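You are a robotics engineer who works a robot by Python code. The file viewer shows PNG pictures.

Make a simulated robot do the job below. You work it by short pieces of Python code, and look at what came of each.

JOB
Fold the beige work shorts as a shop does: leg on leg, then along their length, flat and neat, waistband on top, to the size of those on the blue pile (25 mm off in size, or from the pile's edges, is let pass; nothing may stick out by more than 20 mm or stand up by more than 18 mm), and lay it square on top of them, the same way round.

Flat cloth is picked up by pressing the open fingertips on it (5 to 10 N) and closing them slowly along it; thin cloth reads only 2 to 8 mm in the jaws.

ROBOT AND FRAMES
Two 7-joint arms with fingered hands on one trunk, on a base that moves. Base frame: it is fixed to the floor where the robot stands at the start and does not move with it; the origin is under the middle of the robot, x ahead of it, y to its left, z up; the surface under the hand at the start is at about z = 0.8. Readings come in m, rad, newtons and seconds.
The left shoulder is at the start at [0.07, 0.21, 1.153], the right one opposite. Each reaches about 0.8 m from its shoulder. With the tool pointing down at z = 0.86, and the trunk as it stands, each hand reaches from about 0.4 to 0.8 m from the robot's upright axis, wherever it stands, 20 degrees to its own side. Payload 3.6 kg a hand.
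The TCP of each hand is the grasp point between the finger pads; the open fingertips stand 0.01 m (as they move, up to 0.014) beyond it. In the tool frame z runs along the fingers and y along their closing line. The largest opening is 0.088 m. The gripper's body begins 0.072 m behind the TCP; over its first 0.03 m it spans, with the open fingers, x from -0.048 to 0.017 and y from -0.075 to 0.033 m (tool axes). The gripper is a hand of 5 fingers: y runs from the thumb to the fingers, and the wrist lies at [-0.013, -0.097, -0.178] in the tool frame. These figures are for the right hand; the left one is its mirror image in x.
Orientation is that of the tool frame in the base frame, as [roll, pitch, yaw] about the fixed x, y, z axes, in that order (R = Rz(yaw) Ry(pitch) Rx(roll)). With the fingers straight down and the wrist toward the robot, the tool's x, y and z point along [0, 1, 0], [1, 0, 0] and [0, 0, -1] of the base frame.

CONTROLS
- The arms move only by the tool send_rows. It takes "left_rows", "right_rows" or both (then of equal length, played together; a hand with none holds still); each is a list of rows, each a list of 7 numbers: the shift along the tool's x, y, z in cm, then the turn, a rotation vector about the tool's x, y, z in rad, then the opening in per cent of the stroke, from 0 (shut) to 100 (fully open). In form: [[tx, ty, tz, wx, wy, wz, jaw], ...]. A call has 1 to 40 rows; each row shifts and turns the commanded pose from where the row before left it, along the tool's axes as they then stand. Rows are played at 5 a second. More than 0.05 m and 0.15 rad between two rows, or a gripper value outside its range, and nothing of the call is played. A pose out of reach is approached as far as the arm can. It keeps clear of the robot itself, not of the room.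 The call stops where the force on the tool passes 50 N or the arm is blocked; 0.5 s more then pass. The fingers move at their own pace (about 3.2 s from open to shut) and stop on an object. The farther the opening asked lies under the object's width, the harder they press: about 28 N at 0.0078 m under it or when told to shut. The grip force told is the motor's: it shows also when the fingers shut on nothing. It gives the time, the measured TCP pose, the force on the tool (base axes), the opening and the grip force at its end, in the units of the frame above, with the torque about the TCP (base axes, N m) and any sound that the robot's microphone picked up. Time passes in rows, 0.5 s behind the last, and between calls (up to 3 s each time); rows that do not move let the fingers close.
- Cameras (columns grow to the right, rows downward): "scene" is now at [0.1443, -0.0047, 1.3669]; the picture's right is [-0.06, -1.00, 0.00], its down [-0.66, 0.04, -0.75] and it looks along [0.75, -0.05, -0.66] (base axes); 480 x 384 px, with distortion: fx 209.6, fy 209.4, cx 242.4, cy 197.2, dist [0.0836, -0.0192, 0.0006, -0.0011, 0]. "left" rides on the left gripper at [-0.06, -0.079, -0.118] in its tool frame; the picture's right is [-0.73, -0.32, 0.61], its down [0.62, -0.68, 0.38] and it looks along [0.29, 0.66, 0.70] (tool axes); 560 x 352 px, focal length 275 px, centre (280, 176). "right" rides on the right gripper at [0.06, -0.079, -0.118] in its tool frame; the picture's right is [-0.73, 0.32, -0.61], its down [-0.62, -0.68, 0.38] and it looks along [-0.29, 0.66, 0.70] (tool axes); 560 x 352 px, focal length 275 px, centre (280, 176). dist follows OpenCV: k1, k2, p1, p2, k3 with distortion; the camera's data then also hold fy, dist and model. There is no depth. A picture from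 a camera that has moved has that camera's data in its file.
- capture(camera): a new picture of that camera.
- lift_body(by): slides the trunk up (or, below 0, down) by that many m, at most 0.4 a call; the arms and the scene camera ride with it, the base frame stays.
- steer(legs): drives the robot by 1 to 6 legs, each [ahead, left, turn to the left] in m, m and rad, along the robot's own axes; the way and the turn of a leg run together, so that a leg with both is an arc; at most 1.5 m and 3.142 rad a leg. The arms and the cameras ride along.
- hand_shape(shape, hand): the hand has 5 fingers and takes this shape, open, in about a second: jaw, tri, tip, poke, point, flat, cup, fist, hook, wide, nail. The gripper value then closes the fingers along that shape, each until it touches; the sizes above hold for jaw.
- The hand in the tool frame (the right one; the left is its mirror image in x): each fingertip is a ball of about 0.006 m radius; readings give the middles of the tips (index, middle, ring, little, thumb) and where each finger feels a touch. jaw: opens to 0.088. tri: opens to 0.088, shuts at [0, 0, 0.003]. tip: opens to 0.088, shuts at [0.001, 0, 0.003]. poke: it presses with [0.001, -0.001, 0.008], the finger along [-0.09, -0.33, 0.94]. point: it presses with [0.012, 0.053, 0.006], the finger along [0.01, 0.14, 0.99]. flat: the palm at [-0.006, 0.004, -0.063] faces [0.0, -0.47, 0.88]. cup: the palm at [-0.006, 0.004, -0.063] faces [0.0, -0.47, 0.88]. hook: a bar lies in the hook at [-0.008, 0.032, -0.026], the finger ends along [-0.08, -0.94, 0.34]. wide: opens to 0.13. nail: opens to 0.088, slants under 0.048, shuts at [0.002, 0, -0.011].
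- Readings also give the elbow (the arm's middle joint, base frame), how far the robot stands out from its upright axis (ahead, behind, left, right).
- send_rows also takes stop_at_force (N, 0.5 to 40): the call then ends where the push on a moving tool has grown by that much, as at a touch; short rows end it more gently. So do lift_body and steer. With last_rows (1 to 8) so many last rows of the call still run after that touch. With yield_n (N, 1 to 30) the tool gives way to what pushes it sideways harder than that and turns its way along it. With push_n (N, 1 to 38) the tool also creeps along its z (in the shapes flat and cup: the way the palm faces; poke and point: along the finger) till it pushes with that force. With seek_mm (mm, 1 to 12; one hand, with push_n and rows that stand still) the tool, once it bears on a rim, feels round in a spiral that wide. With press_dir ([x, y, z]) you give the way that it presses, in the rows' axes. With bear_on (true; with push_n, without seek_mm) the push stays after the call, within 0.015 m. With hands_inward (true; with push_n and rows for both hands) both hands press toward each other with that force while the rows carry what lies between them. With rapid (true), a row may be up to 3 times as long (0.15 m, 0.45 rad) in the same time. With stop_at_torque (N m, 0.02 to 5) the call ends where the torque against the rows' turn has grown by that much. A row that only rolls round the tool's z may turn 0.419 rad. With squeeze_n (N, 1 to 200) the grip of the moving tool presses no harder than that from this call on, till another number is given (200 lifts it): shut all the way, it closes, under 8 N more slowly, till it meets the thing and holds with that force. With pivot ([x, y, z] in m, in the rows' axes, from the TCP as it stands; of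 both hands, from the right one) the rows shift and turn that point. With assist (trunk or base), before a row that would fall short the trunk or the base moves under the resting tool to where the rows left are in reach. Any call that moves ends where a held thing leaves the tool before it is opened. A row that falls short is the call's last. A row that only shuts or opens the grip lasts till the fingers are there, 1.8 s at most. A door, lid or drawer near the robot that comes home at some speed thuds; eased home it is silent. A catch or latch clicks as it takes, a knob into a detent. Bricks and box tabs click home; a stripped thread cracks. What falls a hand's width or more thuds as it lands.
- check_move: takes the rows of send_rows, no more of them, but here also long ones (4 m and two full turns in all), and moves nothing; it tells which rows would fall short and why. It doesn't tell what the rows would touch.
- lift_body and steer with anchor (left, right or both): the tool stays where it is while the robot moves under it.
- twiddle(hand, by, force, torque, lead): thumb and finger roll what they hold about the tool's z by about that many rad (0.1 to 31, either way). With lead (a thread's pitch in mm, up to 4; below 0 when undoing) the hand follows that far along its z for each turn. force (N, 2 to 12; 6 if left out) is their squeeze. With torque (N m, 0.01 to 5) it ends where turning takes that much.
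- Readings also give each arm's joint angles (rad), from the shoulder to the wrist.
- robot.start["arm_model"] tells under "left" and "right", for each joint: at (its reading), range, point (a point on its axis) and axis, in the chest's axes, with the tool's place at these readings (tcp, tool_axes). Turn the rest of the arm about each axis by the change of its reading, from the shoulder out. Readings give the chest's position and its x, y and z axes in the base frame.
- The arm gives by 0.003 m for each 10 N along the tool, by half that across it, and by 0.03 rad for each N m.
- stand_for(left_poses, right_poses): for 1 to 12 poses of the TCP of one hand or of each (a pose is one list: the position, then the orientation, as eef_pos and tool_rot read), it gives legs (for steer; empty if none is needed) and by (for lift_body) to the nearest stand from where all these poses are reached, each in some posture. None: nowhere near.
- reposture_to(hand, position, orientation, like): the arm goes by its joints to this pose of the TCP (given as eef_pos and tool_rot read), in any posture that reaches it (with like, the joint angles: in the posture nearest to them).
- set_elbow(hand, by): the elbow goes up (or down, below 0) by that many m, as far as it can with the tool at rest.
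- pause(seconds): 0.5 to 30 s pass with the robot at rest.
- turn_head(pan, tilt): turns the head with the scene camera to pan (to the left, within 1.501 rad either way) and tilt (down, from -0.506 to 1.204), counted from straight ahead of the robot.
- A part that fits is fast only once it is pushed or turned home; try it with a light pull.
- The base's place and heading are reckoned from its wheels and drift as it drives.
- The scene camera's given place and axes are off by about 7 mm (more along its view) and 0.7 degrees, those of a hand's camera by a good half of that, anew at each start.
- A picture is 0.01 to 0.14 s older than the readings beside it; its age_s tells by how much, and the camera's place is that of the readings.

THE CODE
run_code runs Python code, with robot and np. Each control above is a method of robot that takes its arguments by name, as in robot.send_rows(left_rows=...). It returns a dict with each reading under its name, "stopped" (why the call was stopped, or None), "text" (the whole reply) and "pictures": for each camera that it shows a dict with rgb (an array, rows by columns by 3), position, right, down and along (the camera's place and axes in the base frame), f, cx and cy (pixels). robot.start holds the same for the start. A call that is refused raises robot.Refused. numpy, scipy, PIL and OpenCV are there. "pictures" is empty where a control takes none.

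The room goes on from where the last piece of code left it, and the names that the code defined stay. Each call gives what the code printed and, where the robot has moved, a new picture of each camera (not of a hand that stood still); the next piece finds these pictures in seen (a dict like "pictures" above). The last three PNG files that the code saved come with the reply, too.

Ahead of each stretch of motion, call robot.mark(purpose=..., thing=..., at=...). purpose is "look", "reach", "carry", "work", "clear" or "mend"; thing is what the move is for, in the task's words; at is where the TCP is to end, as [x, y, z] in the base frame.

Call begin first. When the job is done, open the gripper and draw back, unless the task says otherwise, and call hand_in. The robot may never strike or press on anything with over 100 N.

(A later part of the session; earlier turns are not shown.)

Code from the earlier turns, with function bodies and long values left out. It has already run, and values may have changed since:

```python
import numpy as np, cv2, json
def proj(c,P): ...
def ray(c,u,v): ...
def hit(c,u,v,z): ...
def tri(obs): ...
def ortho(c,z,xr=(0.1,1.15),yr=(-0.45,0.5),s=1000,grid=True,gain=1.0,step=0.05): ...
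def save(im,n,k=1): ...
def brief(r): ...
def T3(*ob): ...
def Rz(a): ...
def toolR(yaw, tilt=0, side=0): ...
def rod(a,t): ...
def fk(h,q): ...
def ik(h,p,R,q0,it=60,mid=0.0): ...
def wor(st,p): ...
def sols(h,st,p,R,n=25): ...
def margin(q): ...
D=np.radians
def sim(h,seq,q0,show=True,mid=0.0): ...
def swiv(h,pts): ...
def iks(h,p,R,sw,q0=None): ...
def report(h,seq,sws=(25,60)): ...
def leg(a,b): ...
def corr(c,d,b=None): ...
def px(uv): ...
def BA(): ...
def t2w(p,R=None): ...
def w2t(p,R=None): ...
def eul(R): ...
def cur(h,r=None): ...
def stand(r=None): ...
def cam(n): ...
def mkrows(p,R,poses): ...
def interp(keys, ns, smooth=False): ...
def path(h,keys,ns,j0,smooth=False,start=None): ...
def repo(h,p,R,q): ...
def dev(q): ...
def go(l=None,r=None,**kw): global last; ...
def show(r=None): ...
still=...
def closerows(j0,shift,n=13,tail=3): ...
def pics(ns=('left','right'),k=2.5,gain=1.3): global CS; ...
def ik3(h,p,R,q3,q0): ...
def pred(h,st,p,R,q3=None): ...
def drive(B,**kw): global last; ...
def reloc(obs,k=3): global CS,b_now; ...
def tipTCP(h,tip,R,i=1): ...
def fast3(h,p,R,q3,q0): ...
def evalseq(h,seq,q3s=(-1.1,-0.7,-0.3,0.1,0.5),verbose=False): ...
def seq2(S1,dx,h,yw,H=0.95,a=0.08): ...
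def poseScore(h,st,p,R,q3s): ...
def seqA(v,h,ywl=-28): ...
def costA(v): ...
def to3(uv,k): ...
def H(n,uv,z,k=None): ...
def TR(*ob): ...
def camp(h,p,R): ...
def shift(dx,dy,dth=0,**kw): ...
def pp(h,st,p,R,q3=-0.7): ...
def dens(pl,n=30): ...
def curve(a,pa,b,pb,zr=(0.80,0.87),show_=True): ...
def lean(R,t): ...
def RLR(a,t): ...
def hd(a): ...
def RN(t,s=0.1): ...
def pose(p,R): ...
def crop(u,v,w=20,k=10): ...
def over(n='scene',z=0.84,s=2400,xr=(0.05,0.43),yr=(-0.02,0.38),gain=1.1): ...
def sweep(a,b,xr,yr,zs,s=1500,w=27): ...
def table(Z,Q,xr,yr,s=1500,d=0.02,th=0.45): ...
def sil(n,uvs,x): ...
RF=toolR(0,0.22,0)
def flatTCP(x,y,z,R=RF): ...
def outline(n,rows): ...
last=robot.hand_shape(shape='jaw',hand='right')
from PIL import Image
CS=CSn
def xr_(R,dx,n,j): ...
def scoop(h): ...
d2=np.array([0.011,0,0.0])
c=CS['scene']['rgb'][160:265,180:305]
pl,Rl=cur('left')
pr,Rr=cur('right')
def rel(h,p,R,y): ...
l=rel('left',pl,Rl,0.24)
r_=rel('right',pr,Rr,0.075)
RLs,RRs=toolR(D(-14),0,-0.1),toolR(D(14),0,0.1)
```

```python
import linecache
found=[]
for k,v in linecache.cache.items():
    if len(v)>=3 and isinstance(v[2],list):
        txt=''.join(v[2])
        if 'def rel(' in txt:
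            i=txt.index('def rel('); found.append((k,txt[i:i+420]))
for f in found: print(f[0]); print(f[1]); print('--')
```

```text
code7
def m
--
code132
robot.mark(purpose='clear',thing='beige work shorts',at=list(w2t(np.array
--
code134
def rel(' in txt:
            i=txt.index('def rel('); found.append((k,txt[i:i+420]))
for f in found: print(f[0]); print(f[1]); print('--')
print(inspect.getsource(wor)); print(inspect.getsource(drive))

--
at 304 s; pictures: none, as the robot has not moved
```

```python
def rel(st,p,R):
    Q=Rz(st[2]); return Q.T@(np.asarray(p)-[st[0],st[1],st[3]]),Q.T@R
for bx,tz in ((-0.261,1.25),(-0.31,1.25),(-0.35,1.25),(-0.33,1.22)):
    st=[bx,0.102+(bx+0.261)*0.071,0.071,tz]
    print('stand',st)
    for h,p,R,q3 in (('left',[0.17,0.2,0.87],RLs,-0.85),('left',[0.125,0.2,0.85],RLs,-0.85),('right',[0.17,0.066,0.87],RRs,-0.9),('right',[0.125,0.066,0.85],RRs,-0.9),('left',flatTCP(0.377,0.258,0.855),RF,-0.85),('right',flatTCP(0.377,0.08,0.855),RF,-0.9)):
        pred(h,st,np.array(p),R,q3)
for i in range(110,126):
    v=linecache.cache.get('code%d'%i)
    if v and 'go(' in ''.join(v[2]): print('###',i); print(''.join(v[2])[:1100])
```

```text
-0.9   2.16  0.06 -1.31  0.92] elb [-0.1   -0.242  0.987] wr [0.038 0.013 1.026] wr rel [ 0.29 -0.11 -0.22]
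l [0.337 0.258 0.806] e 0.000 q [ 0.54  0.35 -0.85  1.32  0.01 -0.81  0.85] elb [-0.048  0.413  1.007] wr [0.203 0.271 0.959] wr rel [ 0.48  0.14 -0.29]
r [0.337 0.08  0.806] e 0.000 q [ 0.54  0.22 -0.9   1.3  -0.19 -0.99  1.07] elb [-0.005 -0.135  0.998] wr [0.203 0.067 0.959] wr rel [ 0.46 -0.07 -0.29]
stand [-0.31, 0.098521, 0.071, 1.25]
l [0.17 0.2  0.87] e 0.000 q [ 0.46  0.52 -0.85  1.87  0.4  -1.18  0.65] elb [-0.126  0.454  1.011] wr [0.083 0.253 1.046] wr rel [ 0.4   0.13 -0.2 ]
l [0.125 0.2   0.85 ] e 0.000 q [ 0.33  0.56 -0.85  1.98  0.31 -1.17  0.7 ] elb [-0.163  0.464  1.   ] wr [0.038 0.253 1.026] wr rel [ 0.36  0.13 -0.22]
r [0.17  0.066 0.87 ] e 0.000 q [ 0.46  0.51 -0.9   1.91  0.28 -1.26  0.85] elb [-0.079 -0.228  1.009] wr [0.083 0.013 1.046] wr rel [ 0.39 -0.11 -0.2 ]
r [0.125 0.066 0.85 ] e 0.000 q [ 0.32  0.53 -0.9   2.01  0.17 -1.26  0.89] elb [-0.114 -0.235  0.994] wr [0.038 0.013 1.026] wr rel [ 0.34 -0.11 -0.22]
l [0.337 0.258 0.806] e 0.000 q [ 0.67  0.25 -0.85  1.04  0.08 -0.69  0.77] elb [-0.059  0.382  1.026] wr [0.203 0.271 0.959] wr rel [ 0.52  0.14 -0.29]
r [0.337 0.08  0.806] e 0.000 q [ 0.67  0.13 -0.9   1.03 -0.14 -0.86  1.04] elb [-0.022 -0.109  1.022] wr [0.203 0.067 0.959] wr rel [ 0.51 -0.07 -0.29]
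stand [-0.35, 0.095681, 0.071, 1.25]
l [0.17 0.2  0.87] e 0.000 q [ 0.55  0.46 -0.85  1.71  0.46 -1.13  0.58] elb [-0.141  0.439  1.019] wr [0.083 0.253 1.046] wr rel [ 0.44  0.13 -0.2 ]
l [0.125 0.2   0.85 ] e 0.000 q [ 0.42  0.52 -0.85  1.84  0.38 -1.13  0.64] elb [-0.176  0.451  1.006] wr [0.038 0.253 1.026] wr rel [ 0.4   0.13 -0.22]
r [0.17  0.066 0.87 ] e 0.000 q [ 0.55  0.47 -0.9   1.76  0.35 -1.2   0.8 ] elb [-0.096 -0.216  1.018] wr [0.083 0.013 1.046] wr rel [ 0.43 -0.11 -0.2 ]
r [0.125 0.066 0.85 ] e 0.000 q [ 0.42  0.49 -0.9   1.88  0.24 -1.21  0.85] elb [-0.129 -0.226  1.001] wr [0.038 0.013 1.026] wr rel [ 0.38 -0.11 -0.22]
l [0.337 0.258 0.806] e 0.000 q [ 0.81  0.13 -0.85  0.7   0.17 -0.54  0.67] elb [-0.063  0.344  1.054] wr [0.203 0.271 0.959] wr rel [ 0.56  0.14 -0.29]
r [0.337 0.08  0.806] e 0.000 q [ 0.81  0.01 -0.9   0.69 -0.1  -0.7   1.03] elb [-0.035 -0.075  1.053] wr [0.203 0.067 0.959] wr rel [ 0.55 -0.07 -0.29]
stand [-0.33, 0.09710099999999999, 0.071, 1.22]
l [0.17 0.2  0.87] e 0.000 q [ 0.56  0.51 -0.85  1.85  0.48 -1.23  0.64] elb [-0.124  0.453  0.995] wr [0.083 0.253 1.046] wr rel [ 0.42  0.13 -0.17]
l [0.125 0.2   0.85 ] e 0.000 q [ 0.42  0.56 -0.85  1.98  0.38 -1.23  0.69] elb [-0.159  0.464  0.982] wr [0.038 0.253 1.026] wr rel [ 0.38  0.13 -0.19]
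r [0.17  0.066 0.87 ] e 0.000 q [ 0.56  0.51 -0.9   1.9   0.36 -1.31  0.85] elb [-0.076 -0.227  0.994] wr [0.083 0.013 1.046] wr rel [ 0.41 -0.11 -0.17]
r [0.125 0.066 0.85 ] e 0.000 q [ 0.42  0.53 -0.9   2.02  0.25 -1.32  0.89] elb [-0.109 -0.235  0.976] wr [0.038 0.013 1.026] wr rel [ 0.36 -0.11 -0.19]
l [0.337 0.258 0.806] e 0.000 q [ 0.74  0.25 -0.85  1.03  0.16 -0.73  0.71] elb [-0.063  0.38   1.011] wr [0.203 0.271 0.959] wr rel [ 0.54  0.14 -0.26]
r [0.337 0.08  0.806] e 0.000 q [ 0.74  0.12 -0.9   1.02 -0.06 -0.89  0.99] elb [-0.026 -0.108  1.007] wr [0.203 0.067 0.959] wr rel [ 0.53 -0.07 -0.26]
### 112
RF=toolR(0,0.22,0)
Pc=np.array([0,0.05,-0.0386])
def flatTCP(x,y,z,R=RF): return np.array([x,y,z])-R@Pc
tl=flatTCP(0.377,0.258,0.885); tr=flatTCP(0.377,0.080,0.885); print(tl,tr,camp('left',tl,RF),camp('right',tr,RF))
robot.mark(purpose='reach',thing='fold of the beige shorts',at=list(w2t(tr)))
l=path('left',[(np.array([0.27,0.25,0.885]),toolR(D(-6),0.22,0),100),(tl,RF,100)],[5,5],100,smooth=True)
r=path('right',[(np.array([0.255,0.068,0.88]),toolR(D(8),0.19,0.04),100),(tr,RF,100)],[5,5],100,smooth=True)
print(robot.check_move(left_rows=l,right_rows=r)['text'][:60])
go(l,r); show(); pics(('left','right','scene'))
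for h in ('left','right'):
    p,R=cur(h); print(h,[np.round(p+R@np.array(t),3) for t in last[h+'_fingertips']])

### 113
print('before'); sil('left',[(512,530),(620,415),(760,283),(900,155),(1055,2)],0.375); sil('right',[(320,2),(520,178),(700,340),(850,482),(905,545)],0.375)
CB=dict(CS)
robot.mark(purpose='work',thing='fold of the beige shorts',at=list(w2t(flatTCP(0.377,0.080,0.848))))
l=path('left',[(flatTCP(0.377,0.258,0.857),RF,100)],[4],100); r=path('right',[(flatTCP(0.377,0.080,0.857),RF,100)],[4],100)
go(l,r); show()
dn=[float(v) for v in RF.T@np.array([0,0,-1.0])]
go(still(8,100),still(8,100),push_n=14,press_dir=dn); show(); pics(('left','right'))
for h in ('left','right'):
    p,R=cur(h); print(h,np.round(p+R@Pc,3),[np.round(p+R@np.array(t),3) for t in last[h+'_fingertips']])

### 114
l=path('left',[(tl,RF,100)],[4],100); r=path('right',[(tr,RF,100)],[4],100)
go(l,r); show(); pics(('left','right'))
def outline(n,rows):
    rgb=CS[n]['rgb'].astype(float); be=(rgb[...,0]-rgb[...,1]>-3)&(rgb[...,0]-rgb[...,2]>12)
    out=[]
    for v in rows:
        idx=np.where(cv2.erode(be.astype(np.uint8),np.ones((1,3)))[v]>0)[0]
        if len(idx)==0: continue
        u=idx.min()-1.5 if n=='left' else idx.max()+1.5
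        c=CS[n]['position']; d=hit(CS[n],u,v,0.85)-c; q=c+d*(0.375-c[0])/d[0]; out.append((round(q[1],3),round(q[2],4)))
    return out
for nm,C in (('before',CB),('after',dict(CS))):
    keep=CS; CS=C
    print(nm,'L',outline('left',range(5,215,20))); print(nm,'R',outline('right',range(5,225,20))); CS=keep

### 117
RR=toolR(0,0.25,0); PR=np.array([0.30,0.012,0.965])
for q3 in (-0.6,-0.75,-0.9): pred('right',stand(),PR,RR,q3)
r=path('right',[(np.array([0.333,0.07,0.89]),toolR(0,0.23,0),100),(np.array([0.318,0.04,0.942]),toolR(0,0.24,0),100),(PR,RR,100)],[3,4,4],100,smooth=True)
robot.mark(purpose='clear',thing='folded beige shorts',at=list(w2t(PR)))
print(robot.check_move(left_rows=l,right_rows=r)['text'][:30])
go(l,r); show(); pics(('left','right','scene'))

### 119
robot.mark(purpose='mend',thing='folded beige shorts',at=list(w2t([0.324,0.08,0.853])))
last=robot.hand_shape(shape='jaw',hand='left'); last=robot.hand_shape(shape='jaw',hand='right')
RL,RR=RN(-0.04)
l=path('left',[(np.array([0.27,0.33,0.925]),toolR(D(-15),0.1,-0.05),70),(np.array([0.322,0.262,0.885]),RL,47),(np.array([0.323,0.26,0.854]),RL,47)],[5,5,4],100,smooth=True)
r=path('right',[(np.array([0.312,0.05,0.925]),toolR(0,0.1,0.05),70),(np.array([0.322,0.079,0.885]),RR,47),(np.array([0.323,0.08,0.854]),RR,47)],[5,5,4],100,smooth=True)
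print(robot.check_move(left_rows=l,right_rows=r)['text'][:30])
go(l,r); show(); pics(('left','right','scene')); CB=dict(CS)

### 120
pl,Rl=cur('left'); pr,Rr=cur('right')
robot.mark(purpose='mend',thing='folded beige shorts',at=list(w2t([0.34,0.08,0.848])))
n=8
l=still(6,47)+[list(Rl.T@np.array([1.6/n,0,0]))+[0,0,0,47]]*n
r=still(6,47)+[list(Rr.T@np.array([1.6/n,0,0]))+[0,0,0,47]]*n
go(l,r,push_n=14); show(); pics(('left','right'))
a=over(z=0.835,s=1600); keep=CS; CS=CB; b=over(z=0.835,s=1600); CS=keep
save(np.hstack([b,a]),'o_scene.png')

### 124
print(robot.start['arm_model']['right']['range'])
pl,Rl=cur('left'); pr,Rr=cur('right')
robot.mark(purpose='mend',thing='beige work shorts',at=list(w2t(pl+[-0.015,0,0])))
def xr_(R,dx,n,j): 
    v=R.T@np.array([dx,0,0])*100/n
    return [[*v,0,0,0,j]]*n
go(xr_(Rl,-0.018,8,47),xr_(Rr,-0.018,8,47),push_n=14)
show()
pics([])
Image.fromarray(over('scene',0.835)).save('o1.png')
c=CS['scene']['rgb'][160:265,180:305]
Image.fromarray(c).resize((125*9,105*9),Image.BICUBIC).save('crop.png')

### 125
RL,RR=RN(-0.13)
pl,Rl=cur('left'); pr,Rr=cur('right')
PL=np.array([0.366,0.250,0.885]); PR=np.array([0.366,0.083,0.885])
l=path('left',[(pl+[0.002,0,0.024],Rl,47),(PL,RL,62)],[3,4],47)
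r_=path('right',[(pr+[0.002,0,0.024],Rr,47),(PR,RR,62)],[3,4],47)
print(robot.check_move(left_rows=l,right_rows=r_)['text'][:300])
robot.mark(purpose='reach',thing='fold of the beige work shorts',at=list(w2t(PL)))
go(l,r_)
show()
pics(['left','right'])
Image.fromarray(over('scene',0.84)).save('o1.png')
at 304 s; pictures: none, as the robot has not moved
```

```python
RLs,RRs=toolR(D(-14),0,-0.1),toolR(D(6),0,0.1)
PL=np.array([0.150,0.197,0.893]); PR=np.array([0.150,0.068,0.893])
print(camp('left',PL,RLs),camp('right',PR,RRs))
robot.mark(purpose='reach',thing='waistband of the beige work shorts',at=list(w2t(PL)))
shift(-0.05,-0.0035)
l=path('left',[(np.array([0.2,0.212,0.915]),toolR(D(-9),0,-0.1),55),(PL,RLs,62)],[4,4],47,smooth=True)
r_=path('right',[(np.array([0.2,0.07,0.915]),toolR(D(4),0,0.1),55),(PR,RRs,62)],[4,4],47,smooth=True)
ck=robot.check_move(left_rows=l,right_rows=r_)['text']; print(ck[:100])
if ck.startswith('every row'): go(l,r_)
show()
pics(['left','right'])
Image.fromarray(over('scene',0.84,xr=(0.05,0.46))).save('o1.png')
```

```text
[0.0618 0.1696 1.0164] [0.0664 0.1074 1.0164]
[-0.050122323310087556, 5.2019218117786905e-05, 0.0]
every row is in reach
left fingertips at the last pose, as now bent (base frame): [[0.164, 0.176, 0.
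t 308.1 stopped None stand [-0.312  0.098  0.07   1.25 ]
left [0.15  0.197 0.893] z [-0.02 -0.1  -1.  ] y [ 0.97 -0.24  0.  ] F [0.1, 0.7, 0.8] w 0.0542 gf 0.1 elb [-0.124  0.473  1.025] q [ 0.51  0.59 -0.92  2.    0.41 -1.24  0.76]
right [0.1507 0.068  0.893 ] z [-0.01  0.1  -1.  ] y [0.99 0.1  0.  ] F [0.1, -0.6, -0.3] w 0.0526 gf 0.1 elb [-0.034 -0.251  1.063] q [ 0.75  0.62 -1.26  2.03  0.3  -1.37  1.31]
  + left joints allow a turn about the tool's z of [2.967, -0.175]
  + right joints allow a turn about the tool's z of [0.0, -3.84]
at 308 s; pictures: scene, right, left, left.png, right.png, o1.png
```

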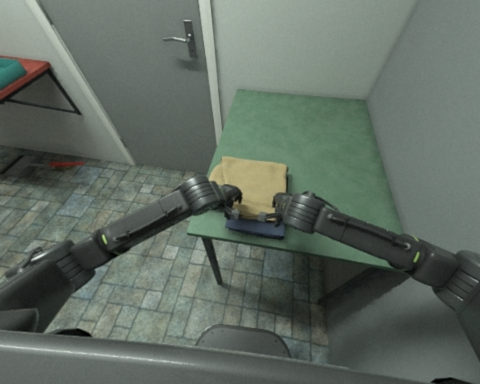

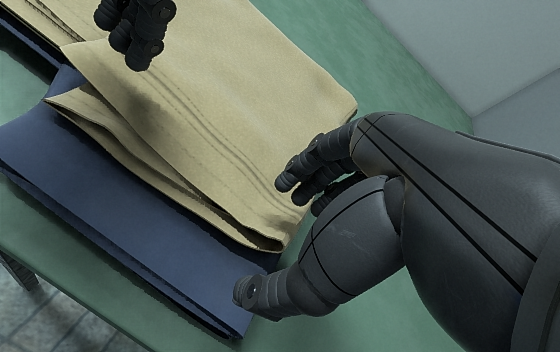

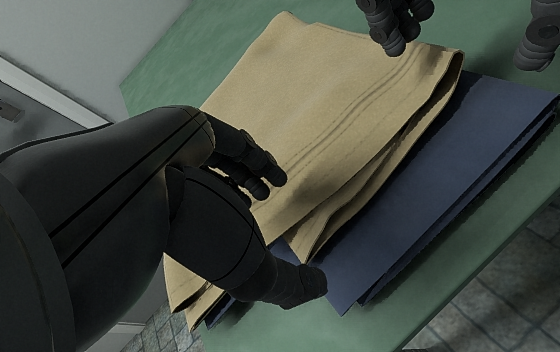

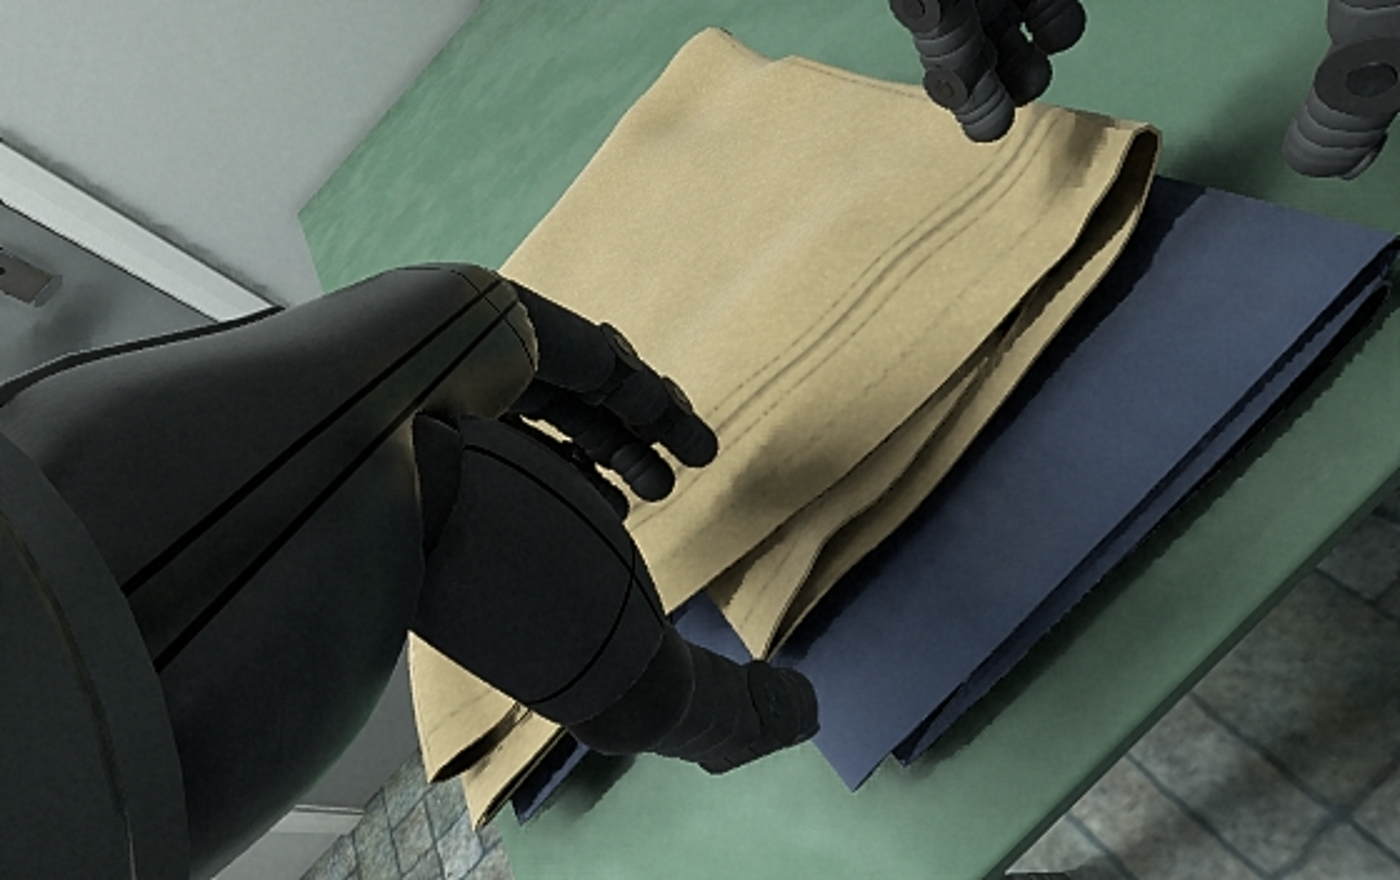

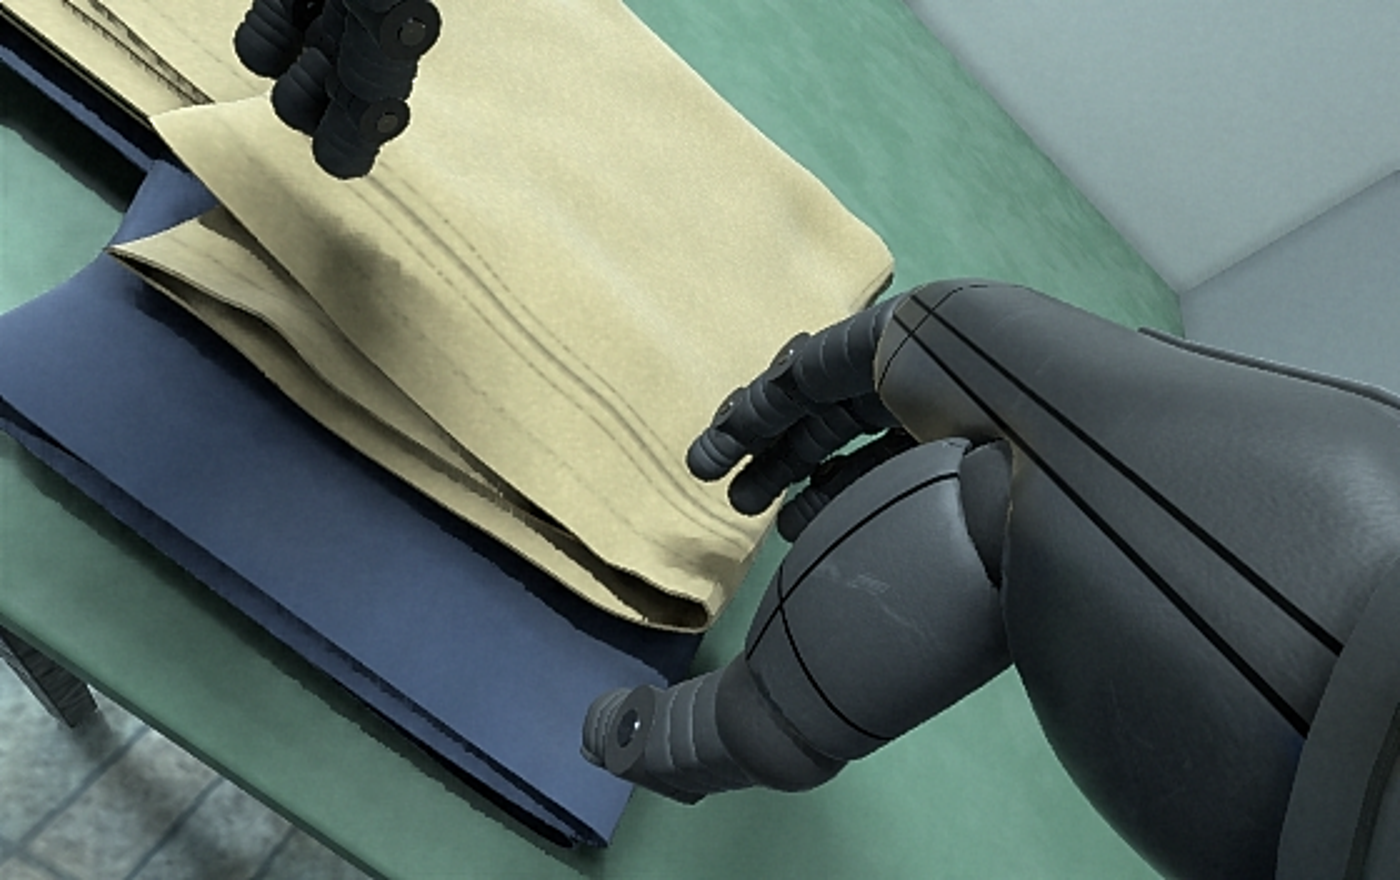

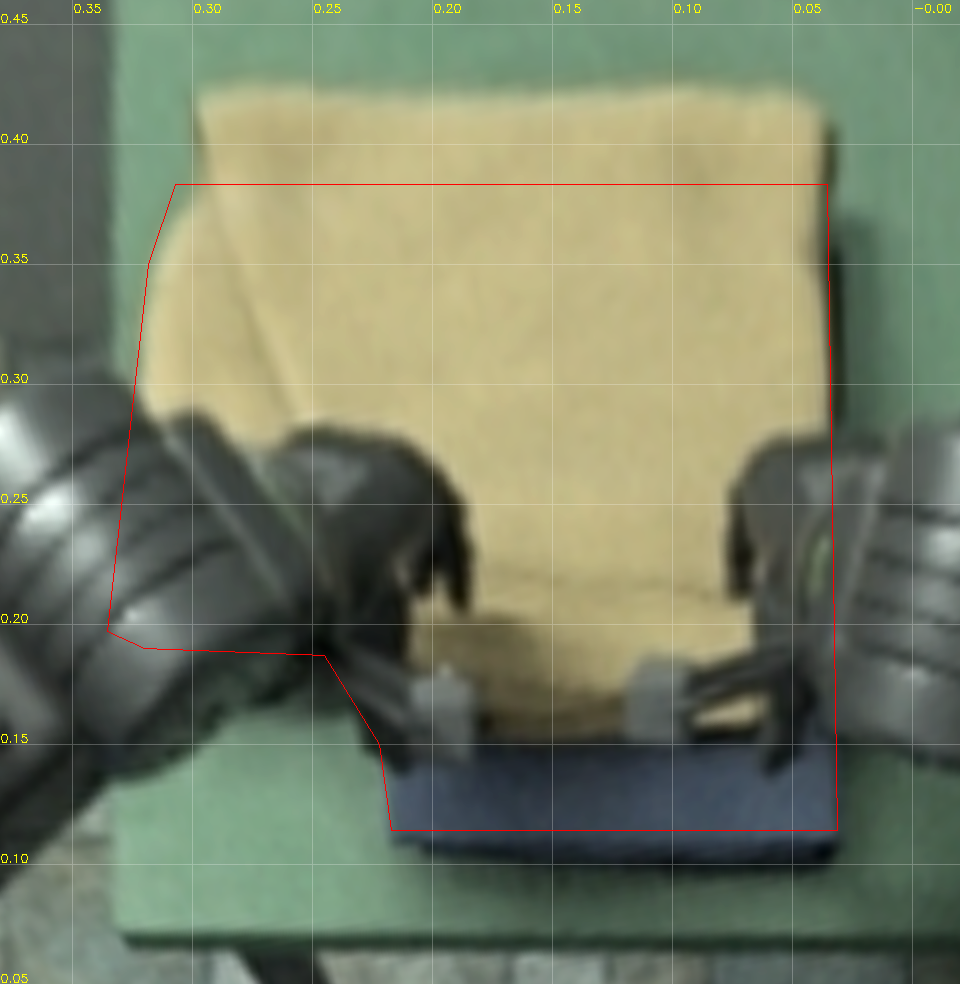

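```python
print('lower waist corner',TR(('left',(763,659)),('right',(108,249))))
print('crease corner top',TR(('left',(1150,126)),('right',(708,601))))
print('top corner right cam',[np.round(H('right',(151,118),z),3) for z in (0.845,0.85,0.855,0.86)])
print('top edge L',[np.round(H('left',uv,0.852),3) for uv in ((668,613),(780,525),(900,425),(1000,325),(1070,245))])
print('top edge R',[np.round(H('right',uv,0.852),3) for uv in ((151,118),(220,207),(330,322),(450,432),(560,528),(620,570))])
print('bottom edge L',[np.round(H('left',uv,0.84),3) for uv in ((800,630),(900,525),(1000,385),(1100,258),(1150,185))])
print('bottom edge R',[np.round(H('right',uv,0.84),3) for uv in ((190,310),(330,430),(480,532),(620,620),(700,630))])
print('pile corner', [np.round(H('left',(857,790),z),3) for z in (0.826,0.832)],[np.round(H('right',(608,843),z),3) for z in (0.826,0.832)])
print('pile hem corner',[np.round(H('left',(513,803),z),3) for z in (0.826,0.832)],'beige hem',[np.round(H('left',(477,829),z),3) for z in (0.83,0.835)],'top leg',[np.round(H('left',(430,782),z),3) for z in (0.84,0.85)])
print('pile notch',[np.round(H('right',(157,160),z),3) for z in (0.826,0.832)])
CH=dict(CS)
for h in ('left','right'):
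    p,R=cur(h); print(h,np.round([p+R@np.array(t) for t in last[h+'_fingertips']],3).tolist())
for q3 in (-1.26,-1.0,-0.8):
    pred('right',stand(),np.array([0.11,0.068,0.85]),RRs,q3)
```

```text
lower waist corner (array([0.1483, 0.2137, 0.8469]), [array([0., 0.]), array([ 0. , -0.1])])
crease corner top (array([0.1603, 0.0527, 0.8722]), [array([-2.3, -1.4]), array([-1.5,  2.1])])
top corner right cam [array([0.185, 0.243, 0.845]), array([0.182, 0.239, 0.85 ]), array([0.178, 0.235, 0.855]), array([0.175, 0.231, 0.86 ])]
top edge L [array([0.178, 0.227, 0.852]), array([0.17 , 0.185, 0.852]), array([0.164, 0.143, 0.852]), array([0.163, 0.105, 0.852]), array([0.165, 0.077, 0.852])]
top edge R [array([0.18 , 0.237, 0.852]), array([0.173, 0.209, 0.852]), array([0.168, 0.17 , 0.852]), array([0.165, 0.13 , 0.852]), array([0.163, 0.092, 0.852]), array([0.165, 0.072, 0.852])]
bottom edge L [array([0.15 , 0.202, 0.84 ]), array([0.15 , 0.162, 0.84 ]), array([0.158, 0.115, 0.84 ]), array([0.162, 0.07 , 0.84 ]), array([0.167, 0.045, 0.84 ])]
bottom edge R [array([0.152, 0.196, 0.84 ]), array([0.151, 0.152, 0.84 ]), array([0.154, 0.107, 0.84 ]), array([0.16 , 0.061, 0.84 ]), array([0.174, 0.038, 0.84 ])]
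pile corner [array([0.115, 0.22 , 0.826]), array([0.113, 0.219, 0.832])] [array([0.115, 0.029, 0.826]), array([0.114, 0.032, 0.832])]
pile hem corner [array([0.189, 0.317, 0.826]), array([0.185, 0.313, 0.832])] beige hem [array([0.19 , 0.331, 0.83 ]), array([0.186, 0.327, 0.835])] top leg [array([0.21 , 0.335, 0.84 ]), array([0.202, 0.326, 0.85 ])]
pile notch [array([0.189, 0.245, 0.826]), array([0.185, 0.241, 0.832])]
left [[0.181, 0.184, 0.891], [0.184, 0.197, 0.89], [0.188, 0.211, 0.891], [0.194, 0.224, 0.9], [0.118, 0.206, 0.891]]
right [[0.183, 0.076, 0.891], [0.184, 0.063, 0.889], [0.186, 0.047, 0.89], [0.191, 0.035, 0.9], [0.117, 0.065, 0.891]]
r [0.11  0.068 0.85 ] e 0.000 q [ 0.57  0.62 -1.26  2.05  0.14 -1.34  1.33] elb [-0.068 -0.252  1.033] wr [0.017 0.028 1.026] wr rel [ 0.32 -0.09 -0.22]
r [0.11  0.068 0.85 ] e 0.000 q [ 0.35  0.53 -1.    2.05  0.07 -1.36  1.11] elb [-0.111 -0.234  0.996] wr [0.017 0.028 1.026] wr rel [ 0.32 -0.09 -0.22]
r [0.11  0.068 0.85 ] e 0.000 q [ 0.19  0.41 -0.8   2.05 -0.   -1.37  0.91] elb [-0.15  -0.207  0.97 ] wr [0.017 0.028 1.026] wr rel [ 0.32 -0.09 -0.22]
at 308 s; pictures: none, as the robot has not moved
```

```python
pl,Rl=cur('left'); pr,Rr=cur('right')
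robot.mark(purpose='work',thing='waistband of the beige work shorts',at=list(w2t(np.array([0.113,0.197,0.846]))))
go(path('left',[(np.array([0.151,0.197,0.853]),Rl,62)],[4],62),path('right',[(np.array([0.150,0.070,0.853]),Rr,62)],[4],62))
def vr(R,d,n,j): return [[*(R.T@np.array(d)*100/n),0,0,0,j]]*n
go(still(5,62)+vr(Rl,[-0.036,-0.002,0],14,62),still(5,62)+vr(Rr,[-0.040,0,0],14,62),push_n=9)
show()
pics(['left','right'])
Image.fromarray(over('scene',0.84,xr=(0.05,0.46))).save('o1.png')
```

```text
t 313.9 stopped None stand [-0.313  0.098  0.07   1.25 ]
left [0.1151 0.1935 0.8445] z [-0.01 -0.1  -1.  ] y [ 0.97 -0.24  0.01] F [2.9, 0.9, 6.4] w 0.0535 gf 0.1 elb [-0.159  0.474  1.008] q [ 0.36  0.6  -0.95  2.    0.26 -1.14  0.8 ]
right [0.1127 0.0718 0.8434] z [ 0.01  0.1  -1.  ] y [0.99 0.11 0.02] F [4.8, 0.0, 8.8] w 0.0533 gf 0.0 elb [-0.059 -0.251  1.039] q [ 0.63  0.62 -1.34  2.03  0.12 -1.32  1.39]
  + left joints allow a turn about the tool's z of [3.665, -0.349]
  + right joints allow a turn about the tool's z of [0.175, -1.222]
at 314 s; pictures: scene, right, left, left.png, right.png, o1.png
```

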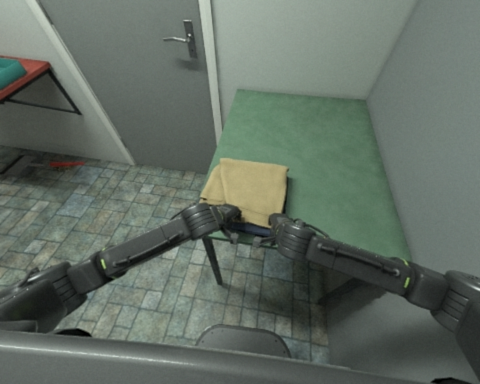

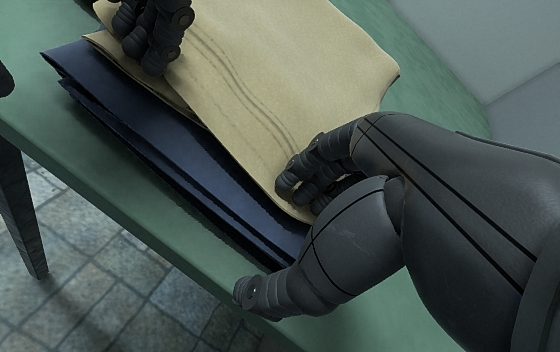

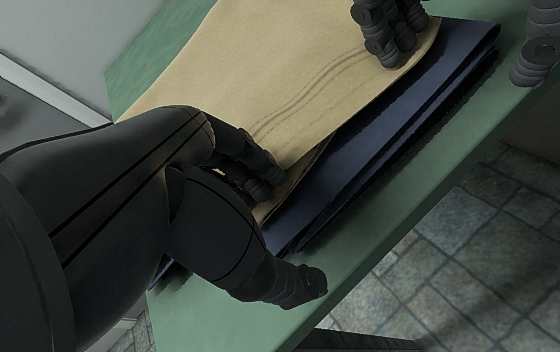

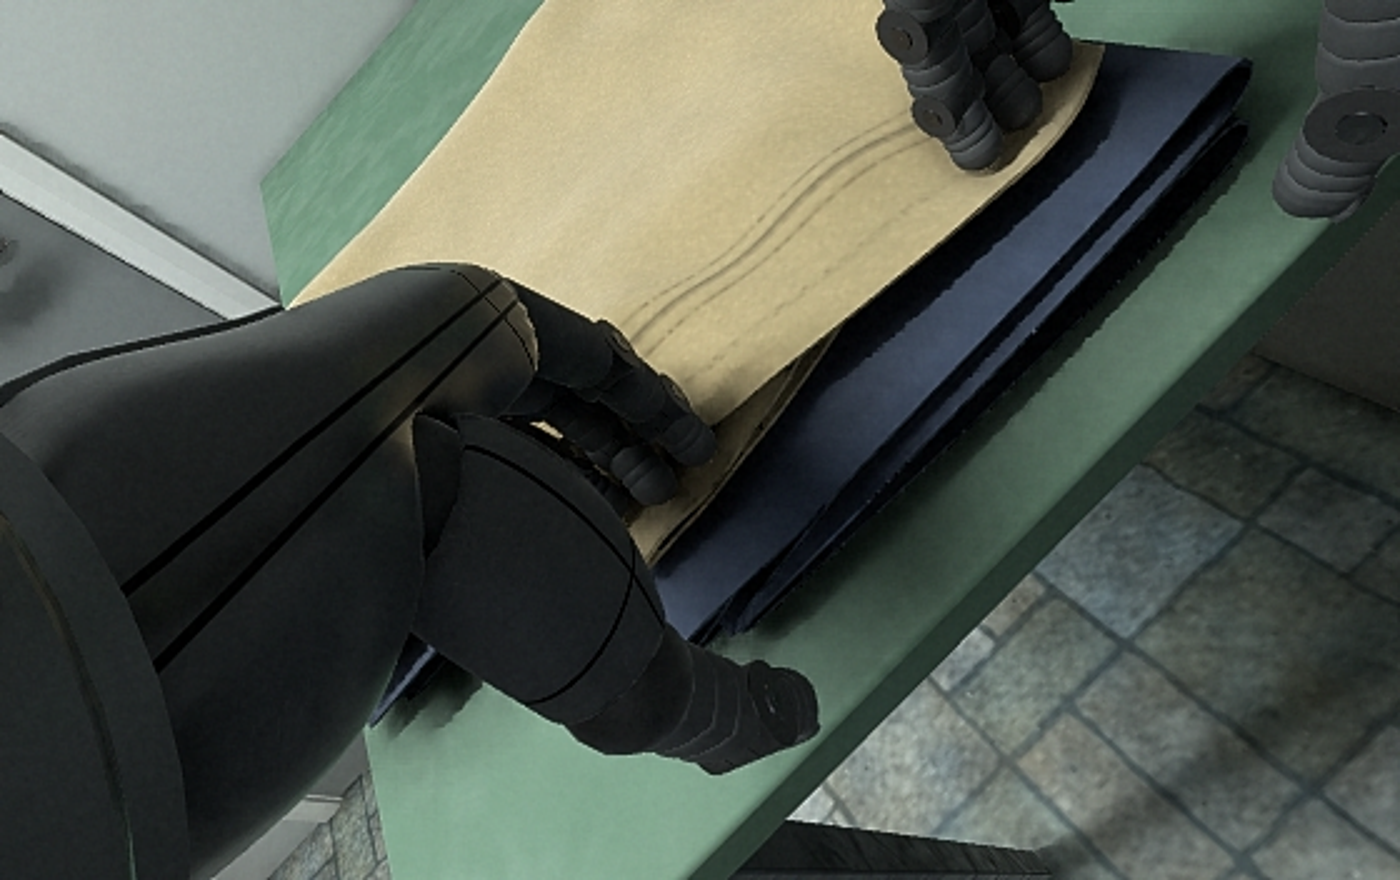

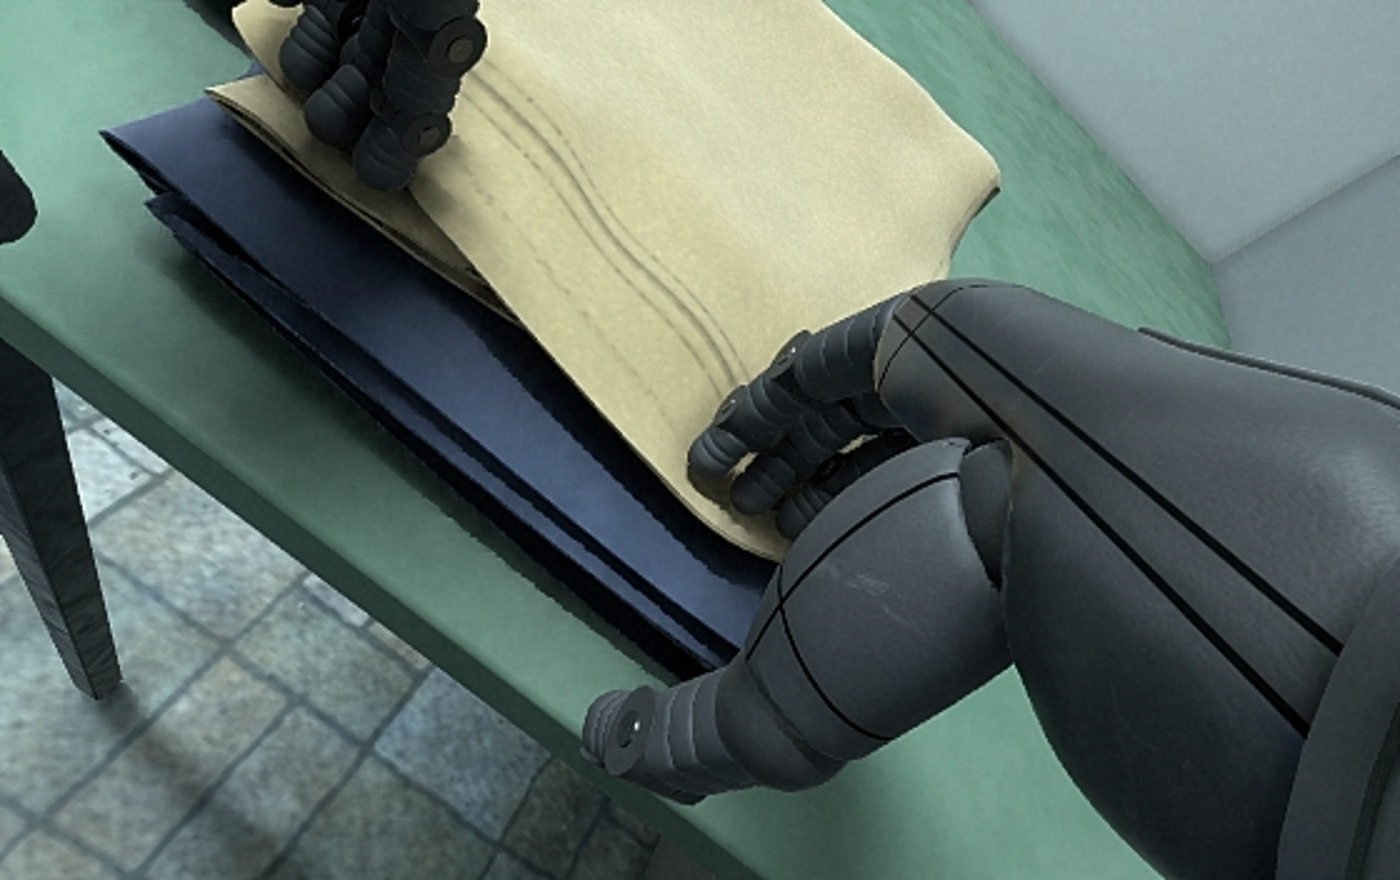

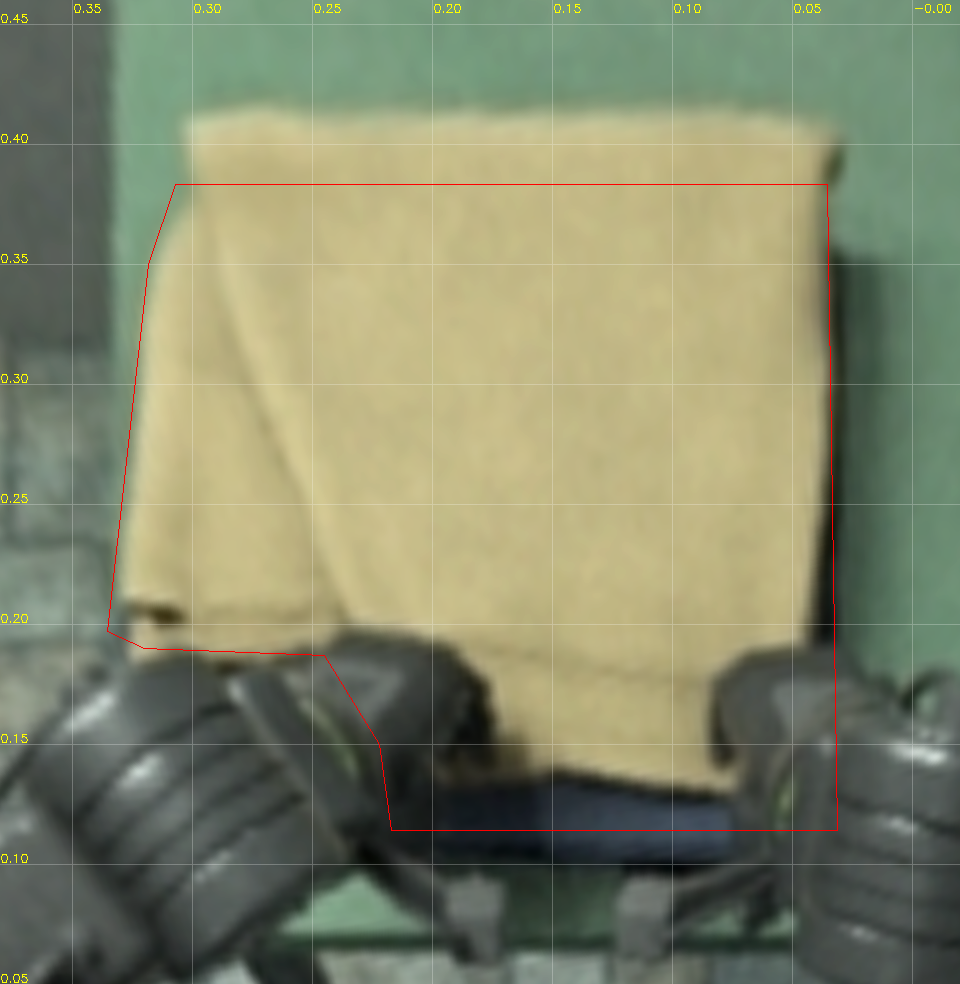

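```python
print('lower corner',[np.round(H('right',(208,90),z),3) for z in (0.84,0.845,0.85)])
print('top corner',[np.round(H('right',(232,10),z),3) for z in (0.845,0.85,0.855)])
print('edge crossing',TR(('left',(842,325)),('right',(527,330))))
print('top edge L',[np.round(H('left',uv,0.846),3) for uv in ((720,425),(842,325),(950,238),(1050,150),(1104,50))])
print('top edge R',[np.round(H('right',uv,0.846),3) for uv in ((280,85),(410,195),(527,330),(620,440),(700,520),(780,562))])
print('lower edge R',[np.round(H('right',uv,0.838),3) for uv in ((250,130),(350,210),(450,280))])
for h in ('left','right'):
    p,R=cur(h); print(h,np.round([p+R@np.array(t) for t in last[h+'_fingertips']],3).tolist())
print('nose right corner',[np.round(H('right',(998,185),z),3) for z in (0.84,0.85,0.86,0.87)])
print('nose L',[[np.round(H('left',uv,z),3)[:2] for z in (0.85,0.86,0.87)] for uv in ((340,255),(450,128),(535,12))])
print('nose R',[[np.round(H('right',uv,z),3)[:2] for z in (0.85,0.86,0.87)] for uv in ((830,8),(900,75),(990,155))])
print('nose scene', np.round(CS['scene']['position'],3))
```

```text
lower corner [array([0.131, 0.213, 0.84 ]), array([0.127, 0.209, 0.845]), array([0.122, 0.205, 0.85 ])]
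top corner [array([0.148, 0.225, 0.845]), array([0.143, 0.22 , 0.85 ]), array([0.138, 0.215, 0.855])]
edge crossing (array([0.1395, 0.1336, 0.8382]), [array([-0.4, -0.3]), array([-0.3,  0.4])])
top edge L [array([0.139, 0.172, 0.846]), array([0.132, 0.136, 0.846]), array([0.126, 0.106, 0.846]), array([0.123, 0.079, 0.846]), array([0.131, 0.052, 0.846])]
top edge R [array([0.14 , 0.204, 0.846]), array([0.14 , 0.171, 0.846]), array([0.133, 0.132, 0.846]), array([0.126, 0.101, 0.846]), array([0.124, 0.076, 0.846]), array([0.13 , 0.053, 0.846])]
lower edge R [array([0.131, 0.203, 0.838]), array([0.133, 0.178, 0.838]), array([0.136, 0.153, 0.838])]
left [[0.146, 0.18, 0.842], [0.147, 0.194, 0.841], [0.154, 0.206, 0.843], [0.159, 0.221, 0.852], [0.083, 0.202, 0.842]]
right [[0.145, 0.08, 0.842], [0.147, 0.065, 0.84], [0.149, 0.053, 0.842], [0.153, 0.039, 0.851], [0.08, 0.069, 0.841]]
nose right corner [array([0.47 , 0.016, 0.84 ]), array([0.434, 0.024, 0.85 ]), array([0.399, 0.032, 0.86 ]), array([0.363, 0.039, 0.87 ])]
nose L [[array([0.426, 0.247]), array([0.391, 0.24 ]), array([0.356, 0.233])], [array([0.429, 0.158]), array([0.394, 0.159]), array([0.359, 0.16 ])], [array([0.452, 0.079]), array([0.415, 0.087]), array([0.377, 0.095])]]
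nose R [[array([0.436, 0.153]), array([0.4  , 0.149]), array([0.364, 0.145])], [array([0.443, 0.103]), array([0.407, 0.104]), array([0.37 , 0.104])], [array([0.462, 0.035]), array([0.424, 0.041]), array([0.385, 0.048])]]
nose scene [-0.187  0.114  1.439]
at 314 s; pictures: none, as the robot has not moved
```

```python
pl,Rl=cur('left'); pr,Rr=cur('right')
go(vr(Rl,[-0.019,0,0],8,62),vr(Rr,[-0.013,-0.003,0],8,62),push_n=10)
show()
pics(['left','right'])
Image.fromarray(over('scene',0.84,xr=(0.05,0.46))).save('o1.png')
```

```text
t 316.3 stopped None stand [-0.313  0.098  0.07   1.25 ]
left [0.0968 0.1924 0.8435] z [-0.01 -0.1  -1.  ] y [ 0.97 -0.24  0.02] F [3.9, -0.6, 8.0] w 0.0542 gf 0.1 elb [-0.171  0.477  1.006] q [ 0.32  0.62 -0.95  2.06  0.22 -1.15  0.83]
right [0.0999 0.0689 0.8426] z [ 0.01  0.1  -1.  ] y [0.99 0.11 0.02] F [5.2, 1.6, 10.7] w 0.0529 gf 0.1 elb [-0.066 -0.256  1.036] q [ 0.6   0.63 -1.35  2.07  0.09 -1.33  1.4 ]
  + left joints allow a turn about the tool's z of [3.84, -0.349]
  + right joints allow a turn about the tool's z of [0.0, -1.222]
at 317 s; pictures: scene, right, left, left.png, right.png, o1.png
```

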